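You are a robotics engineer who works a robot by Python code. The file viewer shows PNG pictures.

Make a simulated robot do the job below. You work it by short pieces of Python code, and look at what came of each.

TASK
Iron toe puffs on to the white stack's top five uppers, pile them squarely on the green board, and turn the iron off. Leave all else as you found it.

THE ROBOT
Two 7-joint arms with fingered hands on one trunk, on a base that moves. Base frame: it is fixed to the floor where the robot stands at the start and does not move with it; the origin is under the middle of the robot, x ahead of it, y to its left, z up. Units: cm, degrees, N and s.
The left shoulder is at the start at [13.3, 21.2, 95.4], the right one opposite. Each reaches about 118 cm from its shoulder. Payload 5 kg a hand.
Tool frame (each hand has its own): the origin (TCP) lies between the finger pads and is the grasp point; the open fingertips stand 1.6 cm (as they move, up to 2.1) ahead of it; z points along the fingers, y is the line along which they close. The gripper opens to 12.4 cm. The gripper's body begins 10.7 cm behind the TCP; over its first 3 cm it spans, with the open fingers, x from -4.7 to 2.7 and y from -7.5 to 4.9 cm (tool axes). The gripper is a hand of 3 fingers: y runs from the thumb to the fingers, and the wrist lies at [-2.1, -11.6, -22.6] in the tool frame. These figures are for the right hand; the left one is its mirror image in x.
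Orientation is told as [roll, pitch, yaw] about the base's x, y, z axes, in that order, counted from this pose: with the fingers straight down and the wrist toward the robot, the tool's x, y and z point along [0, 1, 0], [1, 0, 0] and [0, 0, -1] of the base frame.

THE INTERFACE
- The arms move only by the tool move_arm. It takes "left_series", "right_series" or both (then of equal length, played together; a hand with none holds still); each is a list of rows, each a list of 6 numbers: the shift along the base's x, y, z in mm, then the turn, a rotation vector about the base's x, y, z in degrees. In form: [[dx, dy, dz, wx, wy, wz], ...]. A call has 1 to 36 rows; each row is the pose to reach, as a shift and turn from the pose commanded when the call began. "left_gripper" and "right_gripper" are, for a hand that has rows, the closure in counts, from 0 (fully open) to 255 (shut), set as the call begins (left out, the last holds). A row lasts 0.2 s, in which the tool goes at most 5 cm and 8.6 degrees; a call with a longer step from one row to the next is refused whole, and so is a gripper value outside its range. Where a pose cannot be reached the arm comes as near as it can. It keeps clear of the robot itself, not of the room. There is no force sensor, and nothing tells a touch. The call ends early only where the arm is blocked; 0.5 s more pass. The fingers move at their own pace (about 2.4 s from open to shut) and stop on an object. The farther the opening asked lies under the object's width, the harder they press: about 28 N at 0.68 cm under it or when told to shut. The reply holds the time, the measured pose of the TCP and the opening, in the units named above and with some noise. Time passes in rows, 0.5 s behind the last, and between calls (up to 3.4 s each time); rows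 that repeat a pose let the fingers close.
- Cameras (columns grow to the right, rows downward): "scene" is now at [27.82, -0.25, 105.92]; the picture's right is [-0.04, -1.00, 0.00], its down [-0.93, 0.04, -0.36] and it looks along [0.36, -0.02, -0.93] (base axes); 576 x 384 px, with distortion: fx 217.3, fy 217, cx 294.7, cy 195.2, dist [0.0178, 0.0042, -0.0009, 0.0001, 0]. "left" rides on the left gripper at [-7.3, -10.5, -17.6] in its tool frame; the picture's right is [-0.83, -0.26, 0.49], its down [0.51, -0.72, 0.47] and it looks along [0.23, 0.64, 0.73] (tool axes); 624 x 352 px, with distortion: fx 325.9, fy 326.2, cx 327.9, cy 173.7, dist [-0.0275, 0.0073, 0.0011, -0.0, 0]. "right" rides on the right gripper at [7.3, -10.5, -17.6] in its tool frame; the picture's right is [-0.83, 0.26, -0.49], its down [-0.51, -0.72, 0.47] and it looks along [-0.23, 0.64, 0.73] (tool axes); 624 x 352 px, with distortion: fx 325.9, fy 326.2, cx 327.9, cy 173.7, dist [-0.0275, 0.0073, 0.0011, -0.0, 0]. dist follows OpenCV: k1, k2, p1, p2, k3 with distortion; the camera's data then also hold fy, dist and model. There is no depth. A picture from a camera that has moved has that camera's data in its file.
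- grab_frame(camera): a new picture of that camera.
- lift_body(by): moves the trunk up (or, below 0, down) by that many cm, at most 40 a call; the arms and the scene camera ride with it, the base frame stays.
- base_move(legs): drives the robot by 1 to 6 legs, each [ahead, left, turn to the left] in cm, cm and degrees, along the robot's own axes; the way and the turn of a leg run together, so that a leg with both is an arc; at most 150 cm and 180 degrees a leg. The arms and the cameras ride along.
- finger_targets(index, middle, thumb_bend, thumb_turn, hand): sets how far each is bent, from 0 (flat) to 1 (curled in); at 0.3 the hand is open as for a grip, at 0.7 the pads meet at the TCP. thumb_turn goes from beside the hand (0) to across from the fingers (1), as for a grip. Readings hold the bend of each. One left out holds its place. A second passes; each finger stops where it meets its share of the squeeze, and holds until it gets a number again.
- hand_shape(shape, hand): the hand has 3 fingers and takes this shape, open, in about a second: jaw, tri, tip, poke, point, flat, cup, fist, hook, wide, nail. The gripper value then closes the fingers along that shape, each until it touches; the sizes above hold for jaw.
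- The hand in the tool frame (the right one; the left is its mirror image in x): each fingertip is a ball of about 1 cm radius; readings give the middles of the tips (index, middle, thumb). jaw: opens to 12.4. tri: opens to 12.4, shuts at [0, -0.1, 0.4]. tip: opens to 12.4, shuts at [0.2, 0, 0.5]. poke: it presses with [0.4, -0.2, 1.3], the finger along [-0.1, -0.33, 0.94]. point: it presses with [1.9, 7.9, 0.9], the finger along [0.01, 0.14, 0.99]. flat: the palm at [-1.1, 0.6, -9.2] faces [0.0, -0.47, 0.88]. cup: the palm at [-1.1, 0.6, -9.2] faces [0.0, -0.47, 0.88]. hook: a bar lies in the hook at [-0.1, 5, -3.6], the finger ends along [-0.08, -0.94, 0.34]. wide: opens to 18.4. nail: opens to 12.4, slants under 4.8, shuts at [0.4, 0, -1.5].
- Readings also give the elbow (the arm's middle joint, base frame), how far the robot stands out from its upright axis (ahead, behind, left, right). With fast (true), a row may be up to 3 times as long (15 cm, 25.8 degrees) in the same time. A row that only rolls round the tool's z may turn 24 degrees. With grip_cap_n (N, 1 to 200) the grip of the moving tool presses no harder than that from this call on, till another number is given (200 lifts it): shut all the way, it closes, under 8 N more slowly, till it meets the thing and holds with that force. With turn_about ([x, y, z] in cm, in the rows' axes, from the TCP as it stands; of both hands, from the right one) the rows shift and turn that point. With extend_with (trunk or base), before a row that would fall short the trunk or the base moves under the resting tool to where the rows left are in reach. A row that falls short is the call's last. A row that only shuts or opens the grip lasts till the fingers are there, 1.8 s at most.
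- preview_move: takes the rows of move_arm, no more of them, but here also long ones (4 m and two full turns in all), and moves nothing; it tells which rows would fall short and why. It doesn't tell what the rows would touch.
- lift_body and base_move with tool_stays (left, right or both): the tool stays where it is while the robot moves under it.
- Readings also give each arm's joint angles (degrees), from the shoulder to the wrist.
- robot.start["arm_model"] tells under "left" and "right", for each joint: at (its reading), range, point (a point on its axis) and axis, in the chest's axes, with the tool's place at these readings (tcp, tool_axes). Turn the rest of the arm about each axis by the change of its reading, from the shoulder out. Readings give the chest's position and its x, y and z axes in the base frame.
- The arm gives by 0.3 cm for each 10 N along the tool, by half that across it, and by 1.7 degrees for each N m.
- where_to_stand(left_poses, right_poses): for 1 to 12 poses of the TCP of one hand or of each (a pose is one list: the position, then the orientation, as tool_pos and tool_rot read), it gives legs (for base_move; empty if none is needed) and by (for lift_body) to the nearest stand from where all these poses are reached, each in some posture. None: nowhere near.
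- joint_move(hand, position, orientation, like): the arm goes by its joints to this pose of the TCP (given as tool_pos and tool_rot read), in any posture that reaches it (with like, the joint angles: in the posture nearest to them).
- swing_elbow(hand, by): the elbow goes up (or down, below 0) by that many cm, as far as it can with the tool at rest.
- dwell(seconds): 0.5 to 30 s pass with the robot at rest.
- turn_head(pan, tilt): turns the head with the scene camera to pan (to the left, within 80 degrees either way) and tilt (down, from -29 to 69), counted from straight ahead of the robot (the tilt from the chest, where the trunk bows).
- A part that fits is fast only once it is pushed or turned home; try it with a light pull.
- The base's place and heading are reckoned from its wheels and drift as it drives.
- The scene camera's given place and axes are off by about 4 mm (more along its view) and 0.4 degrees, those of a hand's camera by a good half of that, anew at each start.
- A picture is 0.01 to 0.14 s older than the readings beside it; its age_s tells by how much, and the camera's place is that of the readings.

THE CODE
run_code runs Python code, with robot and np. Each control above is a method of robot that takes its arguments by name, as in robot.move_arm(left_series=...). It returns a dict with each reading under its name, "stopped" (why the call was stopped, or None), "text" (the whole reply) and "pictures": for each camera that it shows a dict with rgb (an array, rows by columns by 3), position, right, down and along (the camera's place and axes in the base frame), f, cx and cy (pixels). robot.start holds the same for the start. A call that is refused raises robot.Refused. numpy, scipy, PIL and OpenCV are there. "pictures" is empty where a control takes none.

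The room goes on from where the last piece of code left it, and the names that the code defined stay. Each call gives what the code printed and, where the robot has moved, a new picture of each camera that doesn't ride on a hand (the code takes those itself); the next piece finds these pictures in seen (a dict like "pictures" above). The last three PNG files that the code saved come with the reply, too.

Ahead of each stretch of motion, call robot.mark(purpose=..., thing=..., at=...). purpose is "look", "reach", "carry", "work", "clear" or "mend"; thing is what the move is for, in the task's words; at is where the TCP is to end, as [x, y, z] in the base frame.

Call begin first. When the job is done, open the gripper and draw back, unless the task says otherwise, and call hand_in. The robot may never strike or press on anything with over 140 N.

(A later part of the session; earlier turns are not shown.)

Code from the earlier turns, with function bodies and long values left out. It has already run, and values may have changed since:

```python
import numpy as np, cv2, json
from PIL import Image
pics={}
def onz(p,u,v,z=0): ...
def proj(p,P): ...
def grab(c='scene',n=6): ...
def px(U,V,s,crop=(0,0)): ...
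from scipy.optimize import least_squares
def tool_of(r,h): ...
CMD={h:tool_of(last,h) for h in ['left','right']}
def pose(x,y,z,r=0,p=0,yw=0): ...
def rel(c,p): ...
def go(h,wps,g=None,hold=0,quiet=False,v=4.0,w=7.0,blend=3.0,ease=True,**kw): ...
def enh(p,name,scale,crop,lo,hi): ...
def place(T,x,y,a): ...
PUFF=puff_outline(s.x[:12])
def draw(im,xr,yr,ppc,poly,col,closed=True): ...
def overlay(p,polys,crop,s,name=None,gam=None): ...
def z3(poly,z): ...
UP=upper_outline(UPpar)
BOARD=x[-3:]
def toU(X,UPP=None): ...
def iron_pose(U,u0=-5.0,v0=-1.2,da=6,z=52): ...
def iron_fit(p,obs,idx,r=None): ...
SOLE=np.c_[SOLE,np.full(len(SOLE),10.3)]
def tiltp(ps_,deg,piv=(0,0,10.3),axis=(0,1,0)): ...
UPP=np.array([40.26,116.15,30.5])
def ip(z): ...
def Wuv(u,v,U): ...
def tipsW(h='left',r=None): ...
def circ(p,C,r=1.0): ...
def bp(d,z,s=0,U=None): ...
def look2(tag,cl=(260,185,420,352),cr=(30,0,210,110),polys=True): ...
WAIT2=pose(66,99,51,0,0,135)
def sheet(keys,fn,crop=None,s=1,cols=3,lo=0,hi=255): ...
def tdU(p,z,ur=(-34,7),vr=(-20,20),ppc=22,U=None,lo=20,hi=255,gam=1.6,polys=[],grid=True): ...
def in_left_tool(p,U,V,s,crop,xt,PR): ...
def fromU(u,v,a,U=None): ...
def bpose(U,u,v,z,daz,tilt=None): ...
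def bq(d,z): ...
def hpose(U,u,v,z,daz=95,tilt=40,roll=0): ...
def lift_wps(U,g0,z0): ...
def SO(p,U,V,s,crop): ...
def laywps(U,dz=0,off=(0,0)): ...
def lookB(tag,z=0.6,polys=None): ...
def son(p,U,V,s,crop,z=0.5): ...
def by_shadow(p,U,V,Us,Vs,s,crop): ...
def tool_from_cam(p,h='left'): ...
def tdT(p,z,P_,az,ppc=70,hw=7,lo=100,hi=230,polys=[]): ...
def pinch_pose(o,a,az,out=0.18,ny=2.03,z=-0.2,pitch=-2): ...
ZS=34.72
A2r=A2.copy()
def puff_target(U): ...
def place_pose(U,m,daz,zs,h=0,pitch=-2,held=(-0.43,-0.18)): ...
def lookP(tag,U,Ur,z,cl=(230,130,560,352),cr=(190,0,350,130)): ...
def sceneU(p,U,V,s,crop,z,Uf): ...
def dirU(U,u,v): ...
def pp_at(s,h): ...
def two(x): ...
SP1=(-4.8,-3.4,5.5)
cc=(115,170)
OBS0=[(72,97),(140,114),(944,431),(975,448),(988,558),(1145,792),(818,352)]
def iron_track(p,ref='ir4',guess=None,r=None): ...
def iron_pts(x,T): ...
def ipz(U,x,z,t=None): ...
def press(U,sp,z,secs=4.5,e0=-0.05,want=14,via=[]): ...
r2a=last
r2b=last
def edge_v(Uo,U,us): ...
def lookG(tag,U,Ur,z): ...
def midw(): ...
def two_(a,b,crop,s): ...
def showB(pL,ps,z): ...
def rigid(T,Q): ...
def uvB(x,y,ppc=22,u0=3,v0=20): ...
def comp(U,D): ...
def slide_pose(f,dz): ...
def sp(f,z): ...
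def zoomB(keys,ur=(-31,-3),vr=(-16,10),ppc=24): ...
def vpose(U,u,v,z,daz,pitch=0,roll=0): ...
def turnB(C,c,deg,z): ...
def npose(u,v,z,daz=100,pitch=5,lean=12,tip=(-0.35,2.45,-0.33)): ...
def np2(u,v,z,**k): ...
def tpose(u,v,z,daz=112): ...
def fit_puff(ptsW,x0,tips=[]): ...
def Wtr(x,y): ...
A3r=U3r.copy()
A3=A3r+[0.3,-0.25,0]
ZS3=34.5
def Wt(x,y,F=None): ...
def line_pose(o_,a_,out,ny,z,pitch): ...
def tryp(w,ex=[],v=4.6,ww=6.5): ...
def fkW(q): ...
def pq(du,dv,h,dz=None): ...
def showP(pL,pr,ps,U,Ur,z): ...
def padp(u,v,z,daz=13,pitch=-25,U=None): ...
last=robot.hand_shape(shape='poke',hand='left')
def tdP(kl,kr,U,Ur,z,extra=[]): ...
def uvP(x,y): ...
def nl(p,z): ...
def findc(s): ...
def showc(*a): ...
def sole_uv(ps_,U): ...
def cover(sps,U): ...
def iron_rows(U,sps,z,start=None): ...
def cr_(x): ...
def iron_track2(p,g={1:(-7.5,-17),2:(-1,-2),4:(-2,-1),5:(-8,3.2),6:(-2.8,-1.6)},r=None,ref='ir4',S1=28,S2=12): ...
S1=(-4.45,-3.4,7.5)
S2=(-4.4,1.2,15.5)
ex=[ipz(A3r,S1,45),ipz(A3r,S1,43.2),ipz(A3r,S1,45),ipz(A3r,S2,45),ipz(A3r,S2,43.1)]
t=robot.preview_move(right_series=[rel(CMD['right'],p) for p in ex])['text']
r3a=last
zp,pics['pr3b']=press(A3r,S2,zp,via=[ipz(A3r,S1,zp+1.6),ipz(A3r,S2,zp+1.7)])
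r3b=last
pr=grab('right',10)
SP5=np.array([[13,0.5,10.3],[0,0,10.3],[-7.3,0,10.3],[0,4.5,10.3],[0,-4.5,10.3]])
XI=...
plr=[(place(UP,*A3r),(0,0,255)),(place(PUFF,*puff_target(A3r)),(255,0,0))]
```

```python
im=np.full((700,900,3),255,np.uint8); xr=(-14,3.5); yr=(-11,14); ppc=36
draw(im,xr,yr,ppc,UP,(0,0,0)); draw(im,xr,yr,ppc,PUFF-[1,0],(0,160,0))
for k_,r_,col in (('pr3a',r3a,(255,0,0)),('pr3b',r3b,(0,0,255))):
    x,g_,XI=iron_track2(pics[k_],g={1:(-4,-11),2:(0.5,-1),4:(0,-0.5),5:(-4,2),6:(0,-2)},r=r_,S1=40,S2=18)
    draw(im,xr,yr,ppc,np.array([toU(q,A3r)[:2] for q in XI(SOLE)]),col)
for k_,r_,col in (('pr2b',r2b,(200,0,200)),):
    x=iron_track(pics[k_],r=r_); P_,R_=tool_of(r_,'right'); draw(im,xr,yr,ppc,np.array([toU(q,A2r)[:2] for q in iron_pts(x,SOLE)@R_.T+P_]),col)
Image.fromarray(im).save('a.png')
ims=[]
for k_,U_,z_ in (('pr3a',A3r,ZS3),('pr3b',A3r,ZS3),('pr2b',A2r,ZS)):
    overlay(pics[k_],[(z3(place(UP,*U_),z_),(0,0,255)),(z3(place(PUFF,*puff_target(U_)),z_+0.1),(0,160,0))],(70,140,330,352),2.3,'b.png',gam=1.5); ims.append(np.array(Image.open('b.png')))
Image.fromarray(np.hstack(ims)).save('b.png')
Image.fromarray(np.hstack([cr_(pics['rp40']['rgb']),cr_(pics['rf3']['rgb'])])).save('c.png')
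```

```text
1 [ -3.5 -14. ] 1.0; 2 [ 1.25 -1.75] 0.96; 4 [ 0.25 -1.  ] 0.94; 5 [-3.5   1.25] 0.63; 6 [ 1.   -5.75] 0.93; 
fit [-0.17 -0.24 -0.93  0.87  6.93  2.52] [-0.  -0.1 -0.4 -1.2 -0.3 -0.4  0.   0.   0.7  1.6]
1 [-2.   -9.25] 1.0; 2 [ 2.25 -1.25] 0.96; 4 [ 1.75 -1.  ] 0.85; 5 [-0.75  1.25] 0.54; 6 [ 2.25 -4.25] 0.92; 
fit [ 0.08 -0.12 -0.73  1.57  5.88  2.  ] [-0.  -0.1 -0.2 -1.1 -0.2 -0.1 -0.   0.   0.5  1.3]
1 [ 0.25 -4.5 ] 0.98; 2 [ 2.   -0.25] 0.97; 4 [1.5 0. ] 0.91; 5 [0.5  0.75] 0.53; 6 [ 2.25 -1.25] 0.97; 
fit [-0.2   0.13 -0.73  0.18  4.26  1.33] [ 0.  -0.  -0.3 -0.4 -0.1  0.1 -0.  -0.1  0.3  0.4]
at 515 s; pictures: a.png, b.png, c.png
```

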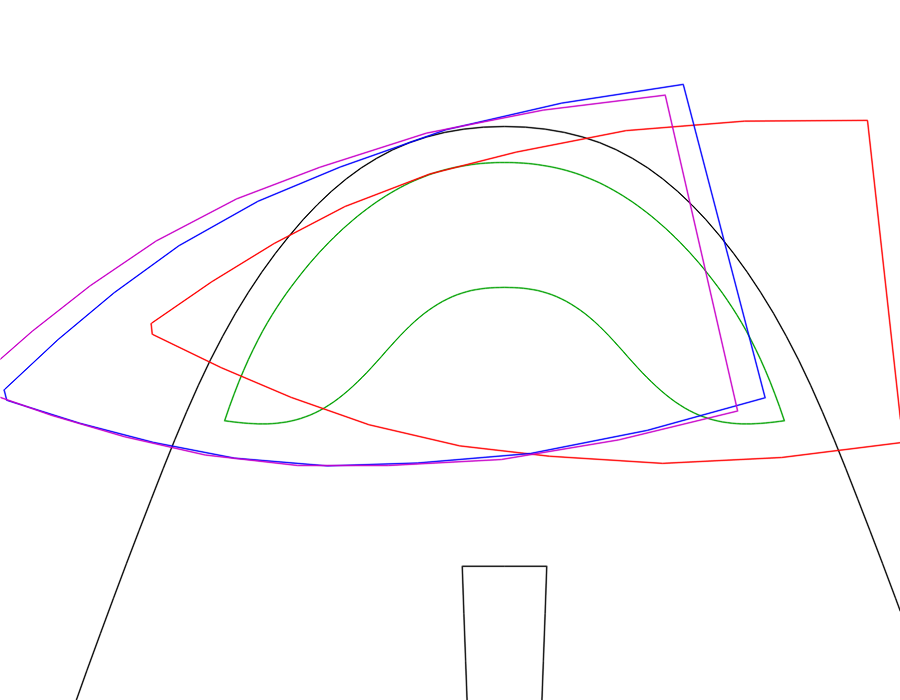

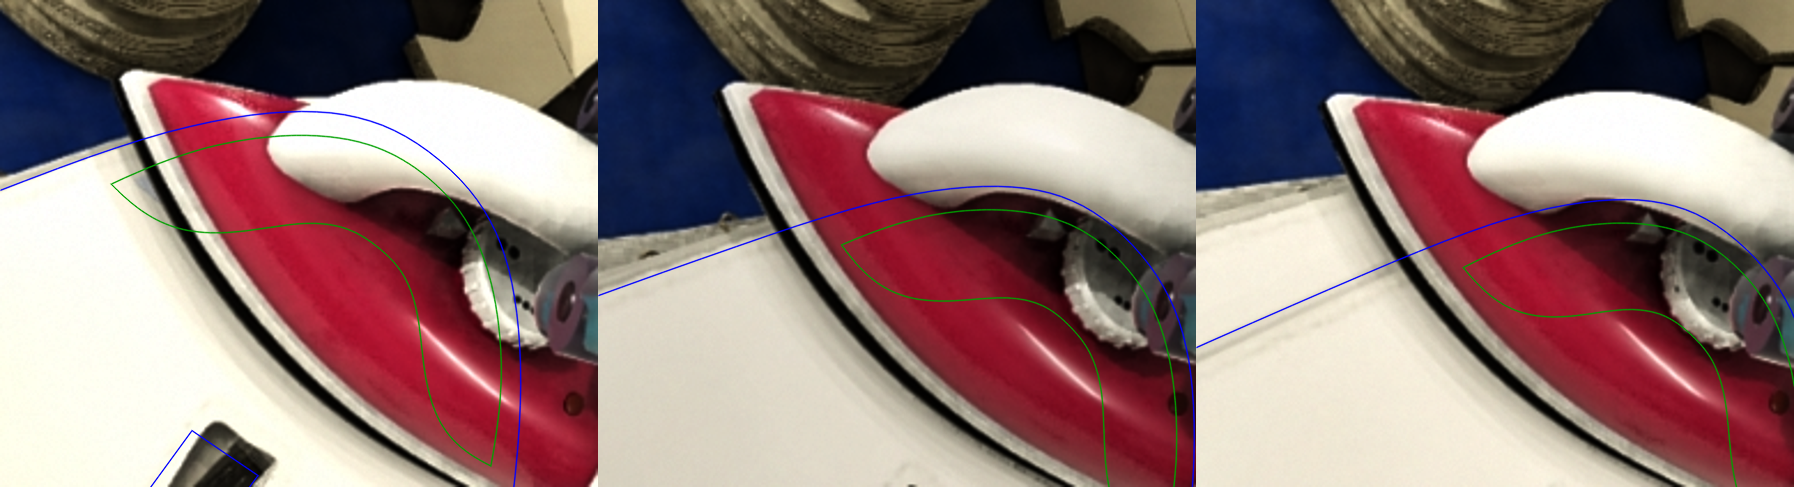

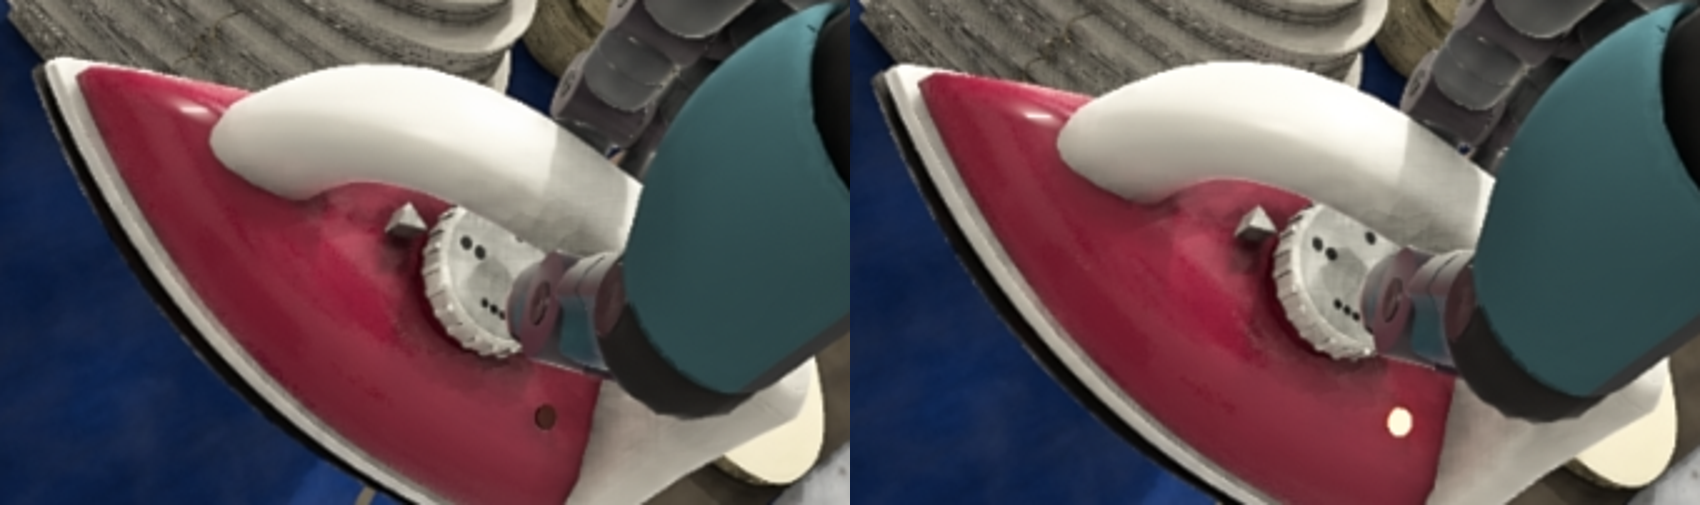

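```python
tipz=np.array([(-6,4),(-6.3,7.3),(-8.2,7.8),(-8.2,6),(-7,4.2)])
def ipz2(U,x,z,roll=0.0):
    return tiltp(ipz(U,x,z),roll,axis=(1,0,0))
for sp in [(-8.5,-0.5,-3),(-8,-0.5,0),(-7.2,-0.5,5),(-6.8,0,7),(-7.3,0.5,3)]:
    S=sole_uv(iron_pose(A3r,*sp),A3r).astype(np.float32)
    rr=iron_rows(A3r,[sp],43.1)
    print(sp,np.round([cv2.pointPolygonTest(S,(float(a),float(b)),True) for a,b in tipz],1),robot.preview_move(right_series=[rel(CMD['right'],p) for p in rr])['text'].split('\n')[0][:150])
p_=ipz2(A3r,S2,43.3,-1.0); print(np.round((SP5@p_[1].T+p_[0])[:,2],2))
```

```text
(-8.5, -0.5, -3) [1.6 1.1 2.1 2.9 2.6] right hand would fall short: row 14, 15, 16 (row 14: joint 2 at its end (1 is at the shoulder); short by 1.9 cm and 2.0 degrees; another posture of th
(-8, -0.5, 0) [1.9 1.2 2.  2.8 2.8] right hand would fall short: row 14, 15, 16 (row 14: joint 2 at its end (1 is at the shoulder); short by 1.2 cm and 1.0 degrees; another posture of th
(-7.2, -0.5, 5) [2.3 1.4 1.9 2.5 3.2] every row is in reach
(-6.8, 0, 7) [2.7 1.7 2.  2.5 3.6] right hand would fall short: row 15 (row 15: joint 2 at its end (1 is at the shoulder); short by 1.9 cm and 0.0 degrees; another posture of the arm re
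(-7.3, 0.5, 3) [2.6 1.9 2.1 2.7 3.5] right hand would fall short: row 14, 15, 16 (row 14: joint 2 at its end (1 is at the shoulder); short by 1.7 cm and 1.0 degrees; another posture of th
[31.71 33.13 33.93 33.2  33.05]
at 515 s; pictures: scene
```

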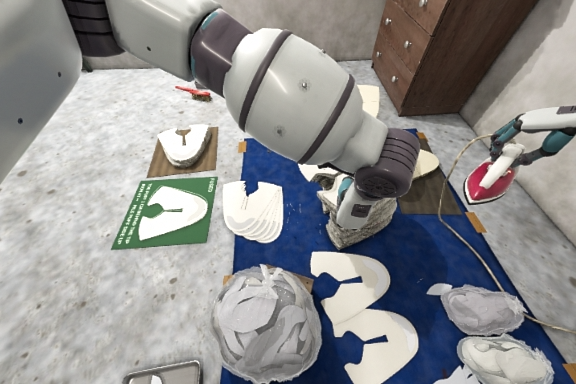

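```python
_ipz0=ipz
IROLL=-1.2
def ipz(U,x,z,t=None): return tiltp(_ipz0(U,x,z,t),IROLL,axis=(1,0,0))
ITILT=6.0; S3=(-6.7,-1.0,9.5)
S=sole_uv(iron_pose(A3r,*S3),A3r).astype(np.float32); print(np.round([cv2.pointPolygonTest(S,(float(a),float(b)),True) for a,b in tipz],1))
rr=iron_rows(A3r,[S3],43.1); t=robot.preview_move(right_series=[rel(CMD['right'],p) for p in rr])['text']; print(t[:150]); assert t.startswith('every')
robot.mark(purpose='mend',thing='toe puff 3 (press the unfused tip)',at=[float(v) for v in np.round(ipz(A3r,S3,43.25)[0],1)])
go('right',[pose(55,104,52,0,0,100),ipz(A3r,S3,51),ipz(A3r,S3,46.6)],v=3,w=7,blend=2.5,quiet=True)
pics['ri3c']=grab('right',1)
zp,pics['pr3c']=press(A3r,S3,43.25,secs=4.7); r3c=last
robot.mark(purpose='clear',thing='iron',at=[66,99,51])
go('right',[ipz(A3r,S3,49),pose(53,105,52,0,0,95),WAIT2],v=3.2,w=7,blend=2.5)
pr=grab('right',10); pics['rf3b']=pr
x,g_,XI=iron_track2(pics['pr3c'],g={1:(-4,-11),2:(0.5,-1),4:(0,-0.5),5:(-4,2),6:(0,-2)},r=r3c,S1=40,S2=18); print(np.round(XI(SP5)[:,2],2))
Image.fromarray(tdU(pr,ZS3+0.1,ur=(-11,3),vr=(-10,10),ppc=50,U=A3r,polys=plr,lo=120,hi=255,gam=2.5)).save('a.png')
Image.fromarray(np.vstack([np.hstack([cr_(pics['ri3c']['rgb']),cr_(pics['pr3c']['rgb'])]),np.hstack([cr_(pics['rf3']['rgb']),cr_(pics['rf3b']['rgb'])])])).save('b.png')
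```

```text
[2.3 1.  1.9 2.4 3.1]
every row is in reach
right fingertips at the last pose, as now bent (base frame): [[36.1, 117.0, 42.7], [37.9, 115.4, 42.9], [34.2, 113.5, 42.8]]
z 43.25 F 12 dz 0.00 F2 7 err [ 0.09 -0.03  0.15] [-6.  -1.  48.4] t 4.3
left [22.25, 89.34, 46.08] [0.1, 49.7, -92.3] w 0.0 q [146.1, 12.5, -116.5, 116.7, 73.1, -68.1, -69.4] cmd-err [ 0.08  0.13 -0.11]
right [66.02, 99.03, 50.92] [-0.1, 0.0, 135.1] w 1.7 q [-45.8, 104.2, 82.4, 86.9, 117.9, -51.9, -50.7] cmd-err [ 0.02  0.03 -0.08]
t 527.8 base [8.23, 22.49, 85.6] chest [9.49, 37.65, 84.88] stopped None
1 [ 0.  -6.5] 1.0; 2 [2.5 3.5] 0.53; 4 [ 4.5 -5. ] 0.21; 5 [-3.  -2.5] 0.43; 6 [ 4.5  -5.25] 0.87; 
fit [-0.53  0.67  0.24  2.84  8.64  0.35] [-0.  -0.3  0.8 -5.7 -1.6  2.8  0.5 -0.1  0.2  3.3]
[33.58 33.   32.66 32.85 33.14]
at 528 s; pictures: scene, a.png, b.png
```

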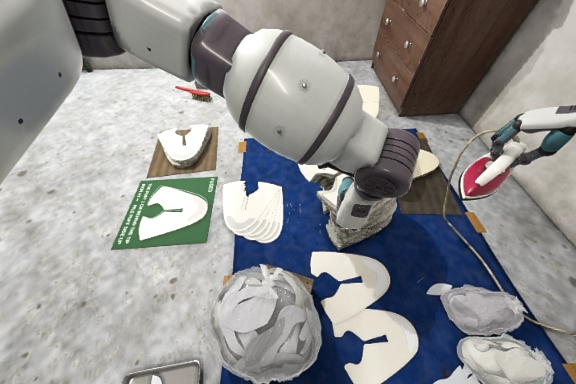

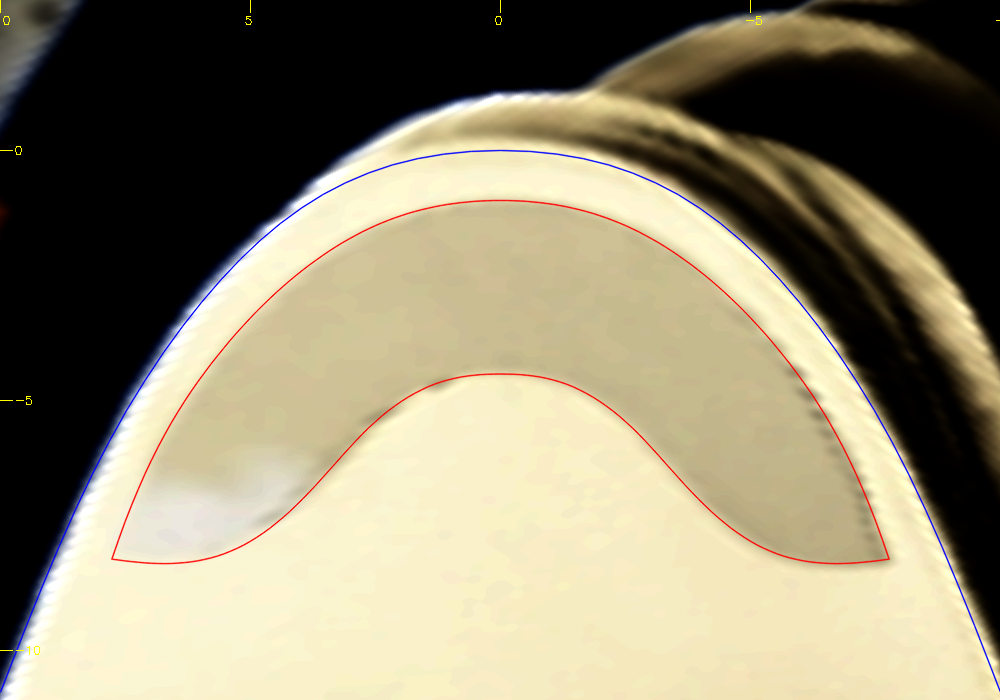

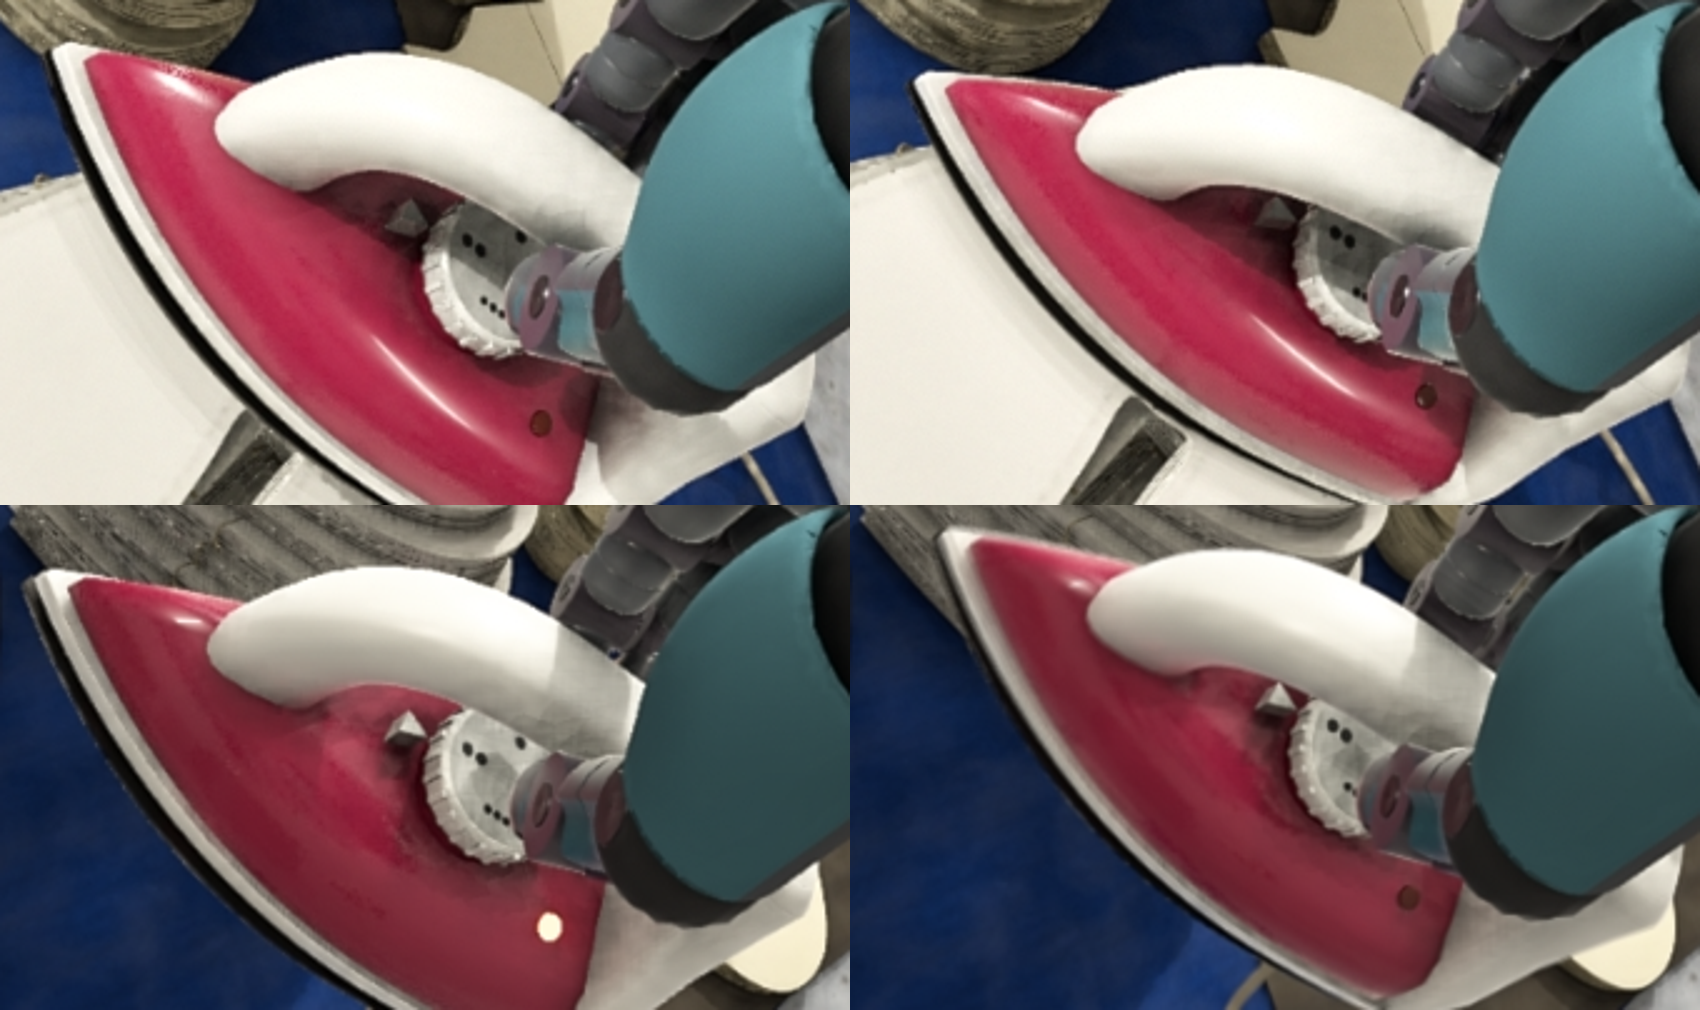

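```python
pr=grab('right',8); pics['rf3c']=pr; ps=grab('scene',10); pics['sf3c']=ps
print(last['right_fingertips'], [k for k in last.keys()])
for k_,r_,g in (('ri3c',None,{1:(-4,-18),2:(0,-2),4:(-1,-1.5),5:(-7,5),6:(0,-4)}),('pr3c',r3c,{1:(0,-6.5),2:(7.2,-5.2),4:(7.6,-5.2),5:(7.6,-5.6),6:(7.6,-4.4)}),('rf3c',last,{1:(10,-25),2:(6.4,-10),4:(4.8,-8.8),5:(-0.4,-7.2),6:(7.6,-11.2)})):
    if r_ is None: continue
    x,g_,XI=iron_track2(pics[k_],g=g,r=r_,S1=30,S2=10); print(np.round(XI(SP5),2))
Image.fromarray(np.hstack([cr_(pics['rf3b']['rgb']),cr_(pics['rf3c']['rgb'])])).save('b.png')
enh(ps,'a.png',9,(450,110,576,220),10,255)
```

```text
[[0.87, 1.58, 0.43], [-1.61, 1.32, 0.41], [0.1, -1.88, 0.24]] ['stopped', 'text', 'clock', 'left_tool_pos', 'left_tool_rot', 'left_gripper_width', 'left_shape', 'left_bend', 'left_fingertips', 'left_joint angles', 'left_elbow', 'right_tool_pos', 'right_tool_rot', 'right_gripper_width', 'right_shape', 'right_bend', 'right_fingertips', 'right_joint angles', 'right_elbow', "right joints allow a turn about the tool's z of", 'trunk travel left (down, up)', 'robot x, y, heading', 'stands out', 'chest position', 'chest axes', 'head pan, tilt', 'pictures']
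1 [ 0.  -6.5] 1.0; 2 [ 7.5 -5. ] 0.98; 4 [ 7.75 -4.75] 0.72; 5 [ 7.25 -6.25] 0.62; 6 [ 6.75 -4.75] 0.98; 
fit [-0.11  0.18 -0.99 -1.29  4.94 -1.35] [ 0.   0.1 -0.4 -0.2 -0.   0.3 -0.1 -0.1  0.4 -0.1]
[[ 26.44 124.19  33.93]
 [ 36.04 115.41  34.16]
 [ 41.61 110.7   34.3 ]
 [ 38.94 118.85  34.34]
 [ 33.14 111.98  33.99]]
1 [  9.   -23.75] 0.99; 2 [ 6.5 -9.5] 0.95; 4 [ 4.5  -8.75] 0.78; 5 [ 1.25 -8.  ] 0.53; 6 [  6.75 -12.  ] 0.69; 
fit [-0.15 -0.19 -1.12 -3.95  5.96  3.23] [-0.   0.2 -0.5 -0.5 -0.2  0.  -0.2 -0.   0.9  0.4]
[[ 54.92  90.48  43.21]
 [ 64.85  98.77  41.83]
 [ 70.24 103.63  41.07]
 [ 61.86 102.12  42.12]
 [ 67.83  95.41  41.53]]
at 528 s; pictures: b.png, a.png
```

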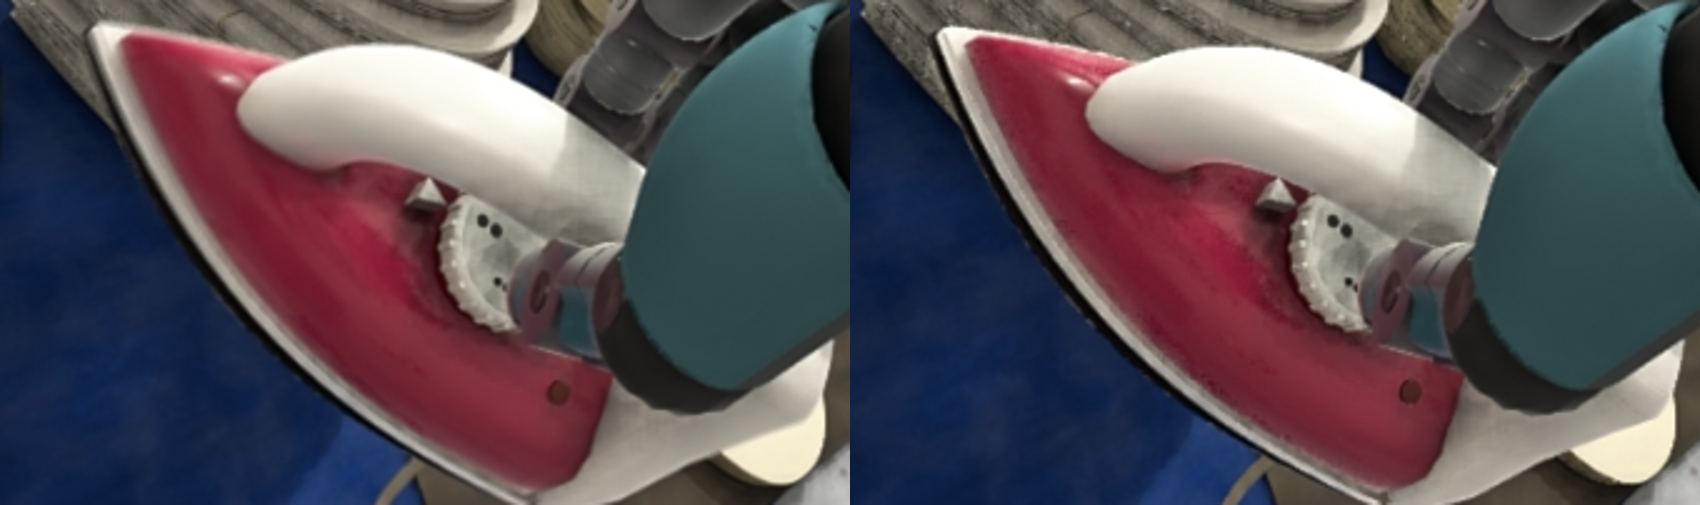

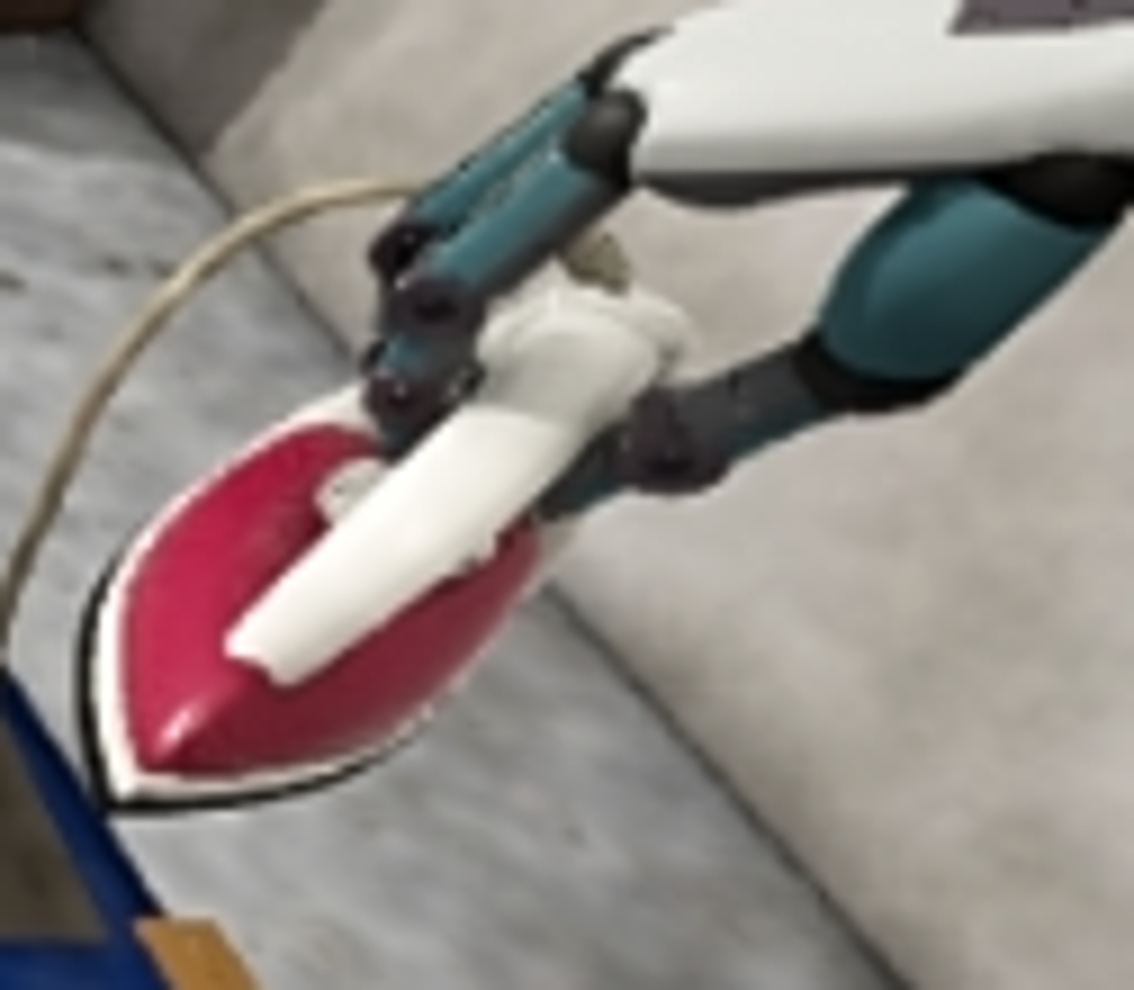

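```python
C=np.r_[Wuv(-36,0,BOARD),0.4]; out=[]
for k,p in pics.items():
    try:
        uv=proj(p,C)[0]; H,W=p['rgb'].shape[:2]; d=np.array(p['position'])-C
        if 60<uv[0]<W-60 and 40<uv[1]<H-40 and np.linalg.norm(d)<80 and np.dot(-d,p['along'])>0: out.append((np.linalg.norm(d),k,np.round(uv)))
    except Exception as e: pass
out.sort(key=lambda t:t[0]); print(out[:14])
ims=[tdU(pics[k],0.4,ur=(-42,-30),vr=(-22,22),ppc=20,U=BOARD,polys=[],lo=20,hi=240,gam=1) for _,k,_ in out[:12:2]]
Image.fromarray(np.vstack(ims)).save('a.png')
```

```text
[(np.float64(40.793110295724745), 'n5', array([299., 166.])), (np.float64(41.2373612807761), 'n6', array([298., 165.])), (np.float64(41.55235620902967), 'n1', array([151., 277.])), (np.float64(42.78154931860005), 'n2', array([151., 260.])), (np.float64(43.39342467468967), 'n0', array([190., 278.])), (np.float64(44.71380571251637), 'n7', array([228., 230.])), (np.float64(48.17593593034601), 'n4', array([150., 222.])), (np.float64(49.86150011081649), 'n3', array([158., 203.]))]
at 528 s; pictures: a.png
```

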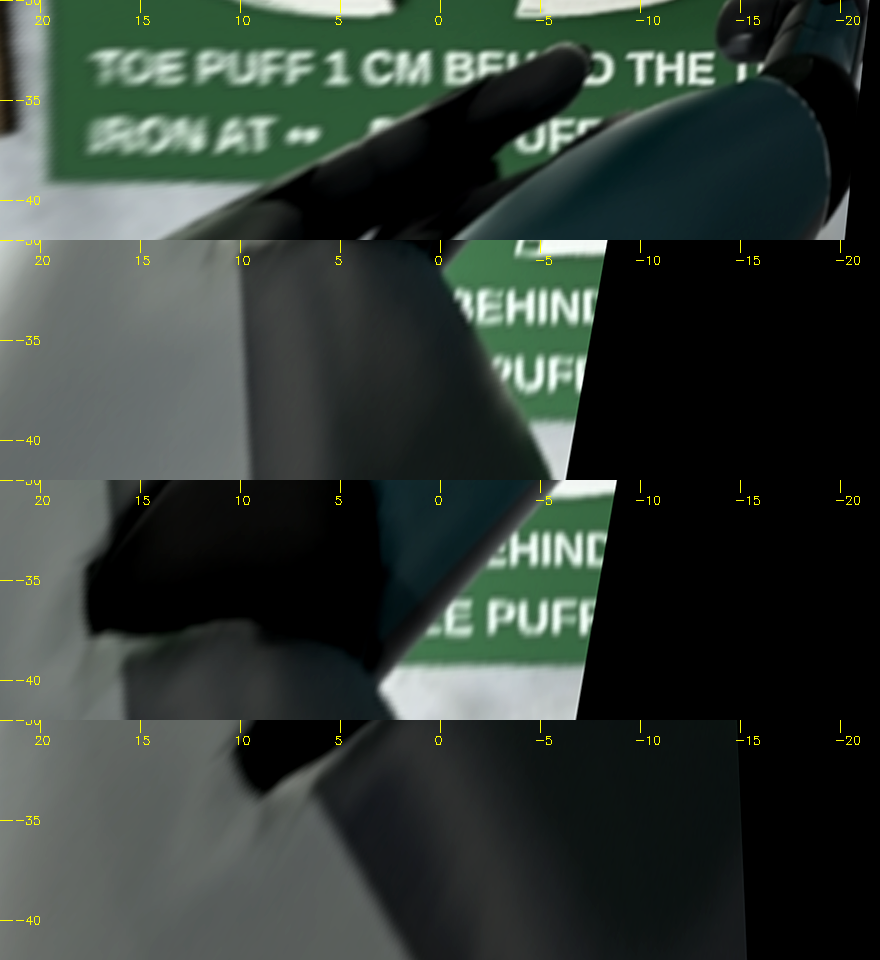

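```python
print(UPP,A2r,A3r,np.round(toU(UPP[:2],A3r),2))
pr=pics['rf3c']
overlay(pr,[(z3(place(UP,*A3r),ZS3),(0,0,255)),(z3(place(UP,*UPP),ZS3-0.8),(255,0,0))],(170,0,350,130),8,'b.png',gam=1.0)
overlay(pics['p40'],[(z3(place(UP,*A3),ZS3),(0,0,255)),(z3(place(UP,*(UPP+[.3,-.25,0])),ZS3-0.8),(255,0,0))],(0,0,624,352),2.5,'a.png',gam=1.0)
im=np.full((900,1000,3),255,np.uint8); xr=(-33,3); yr=(-20,20); ppc=25
draw(im,xr,yr,ppc,UP,(0,0,255)); draw(im,xr,yr,ppc,PUFF-[1,0],(0,160,0)); draw(im,xr,yr,ppc,np.array([toU(q,A3r)[:2] for q in place(UP,*UPP)]),(255,0,0))
draw(im,xr,yr,ppc,np.array([toU(q,A3r)[:2] for q in place(PUFF-[1,0],*A2r)]),(200,0,200))
Image.fromarray(im).save('c.png')
```

```text
[ 40.26 116.15  30.5 ] [ 39.85 118.38  42.15] [ 40.28 120.15  37.65] [-2.46 -3.15]
at 528 s; pictures: b.png, a.png, c.png
```

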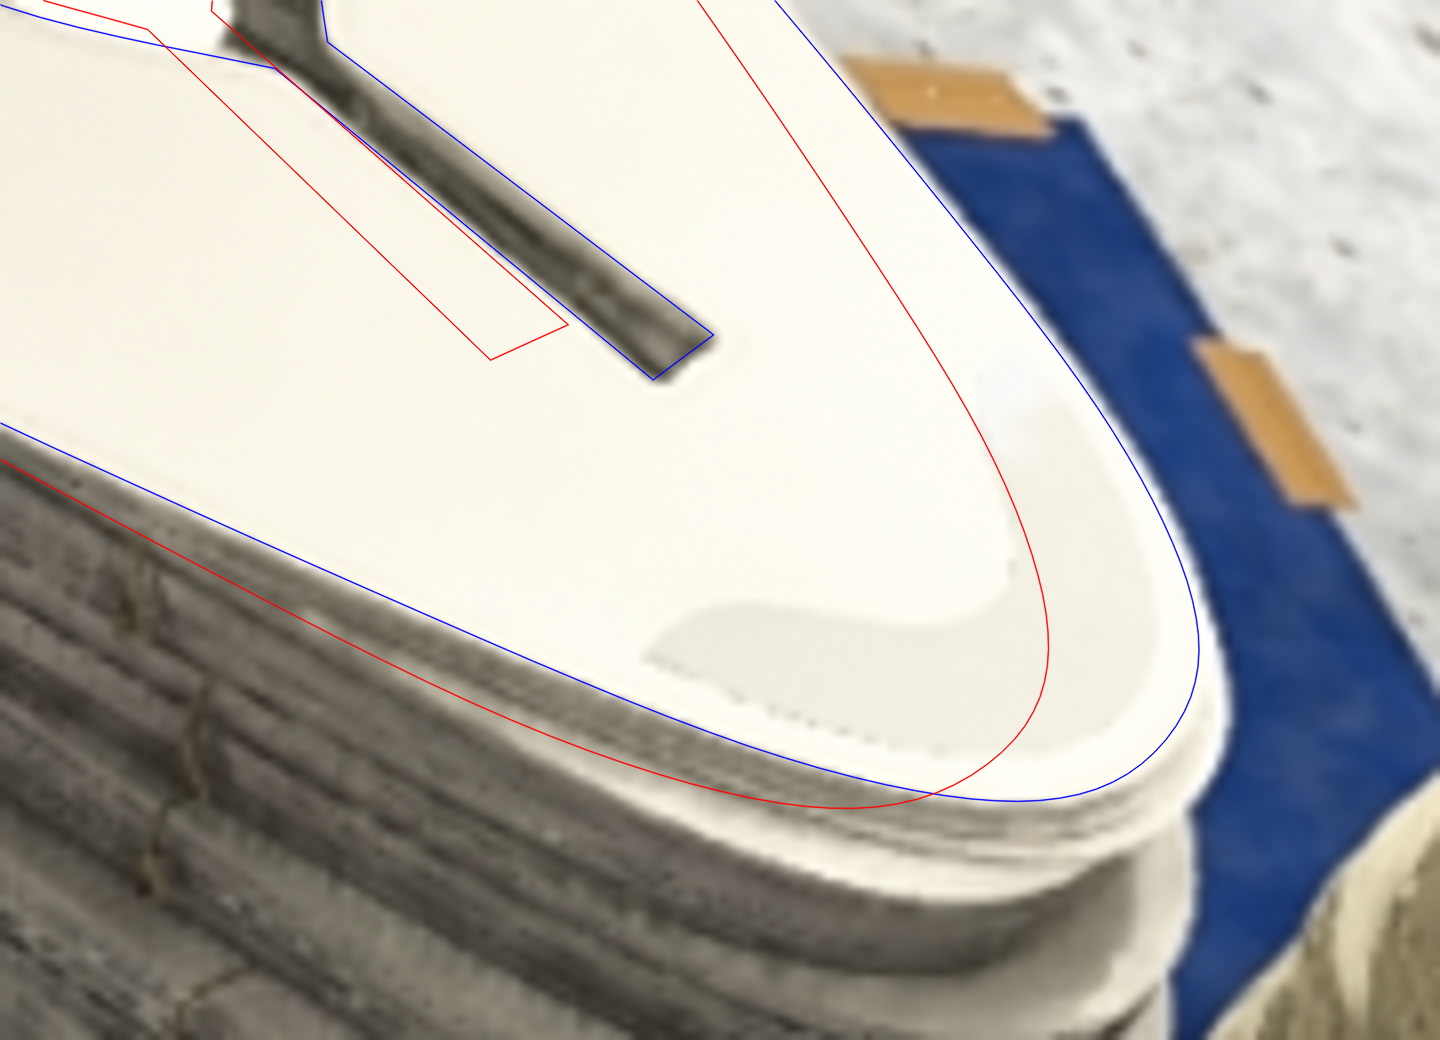

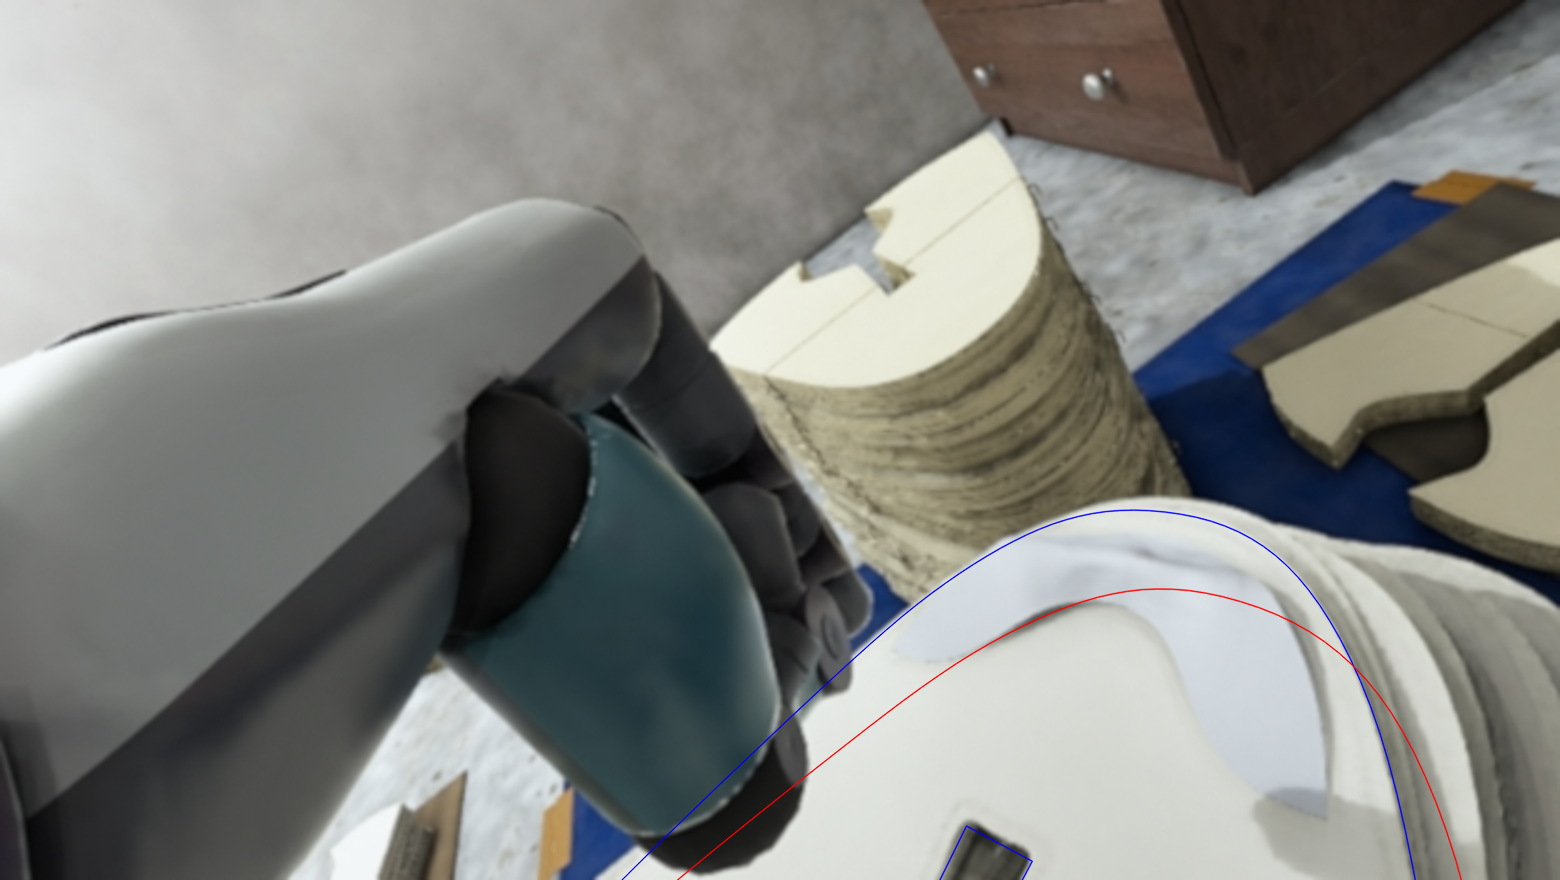

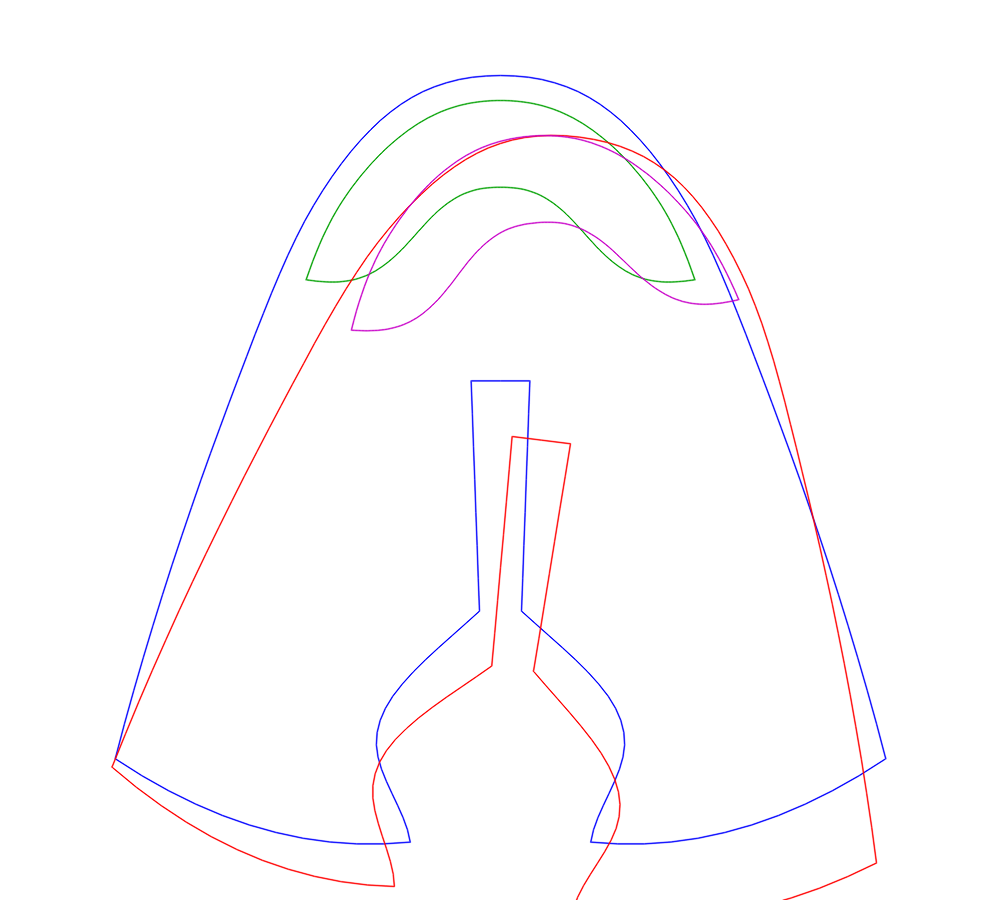

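```python
pts=[(305,612),(420,675),(520,745),(660,815),(800,868),(900,897),(980,903),(1050,890),(1100,865)]
for zb_ in (ZS3-0.8,ZS3-1.0):
    W_=np.array([onz(pr,*px(a,b,8,(170,0)),zb_)[:2] for a,b in pts])
    def res(x): 
        S=place(UP,*x).astype(np.float32); return np.r_[[cv2.pointPolygonTest(S*100,(float(a*100),float(b*100)),True)/100 for a,b in W_],(x[2]-30.5)/8]
    s=least_squares(res,[42.2,117.3,30.5],diff_step=1e-3); print(np.round(s.x,2),np.round(s.fun,2),np.round(toU(s.x[:2],A3r),2))
    if zb_==ZS3-0.8: BUN=s.x
im=np.full((900,1000,3),255,np.uint8); xr=(-33,3); yr=(-20,20); ppc=25
draw(im,xr,yr,ppc,UP,(0,0,255)); draw(im,xr,yr,ppc,PUFF-[1,0],(0,160,0)); draw(im,xr,yr,ppc,np.array([toU(q,A3r)[:2] for q in place(UP,*BUN)]),(255,0,0))
draw(im,xr,yr,ppc,np.array([toU(q,A3r)[:2] for q in place(PUFF-[1,0],*A2r)]),(200,0,200))
Image.fromarray(im).save('c.png')
overlay(pr,[(z3(place(UP,*A3r),ZS3),(0,0,255)),(z3(place(UP,*BUN),ZS3-0.8),(255,0,0))],(70,0,350,130),6,'b.png',gam=1.0)
overlay(pics['i3a'],[(z3(place(UP,*A3),ZS3),(0,0,255)),(z3(place(UP,*(BUN+[.3,-.25,0])),ZS3-0.8),(255,0,0))],(280,150,624,352),4.5,'a.png',gam=1.0)
```

```text
[ 42.67 118.25  28.25] [ 0.18  0.22 -0.12 -0.12 -0.08 -0.13 -0.05  0.05  0.1  -0.28] [ 0.73 -2.96]
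[ 42.53 118.4   28.25] [ 0.18  0.22 -0.12 -0.12 -0.08 -0.13 -0.05  0.05  0.09 -0.28] [ 0.71 -2.76]
at 528 s; pictures: c.png, b.png, a.png
```

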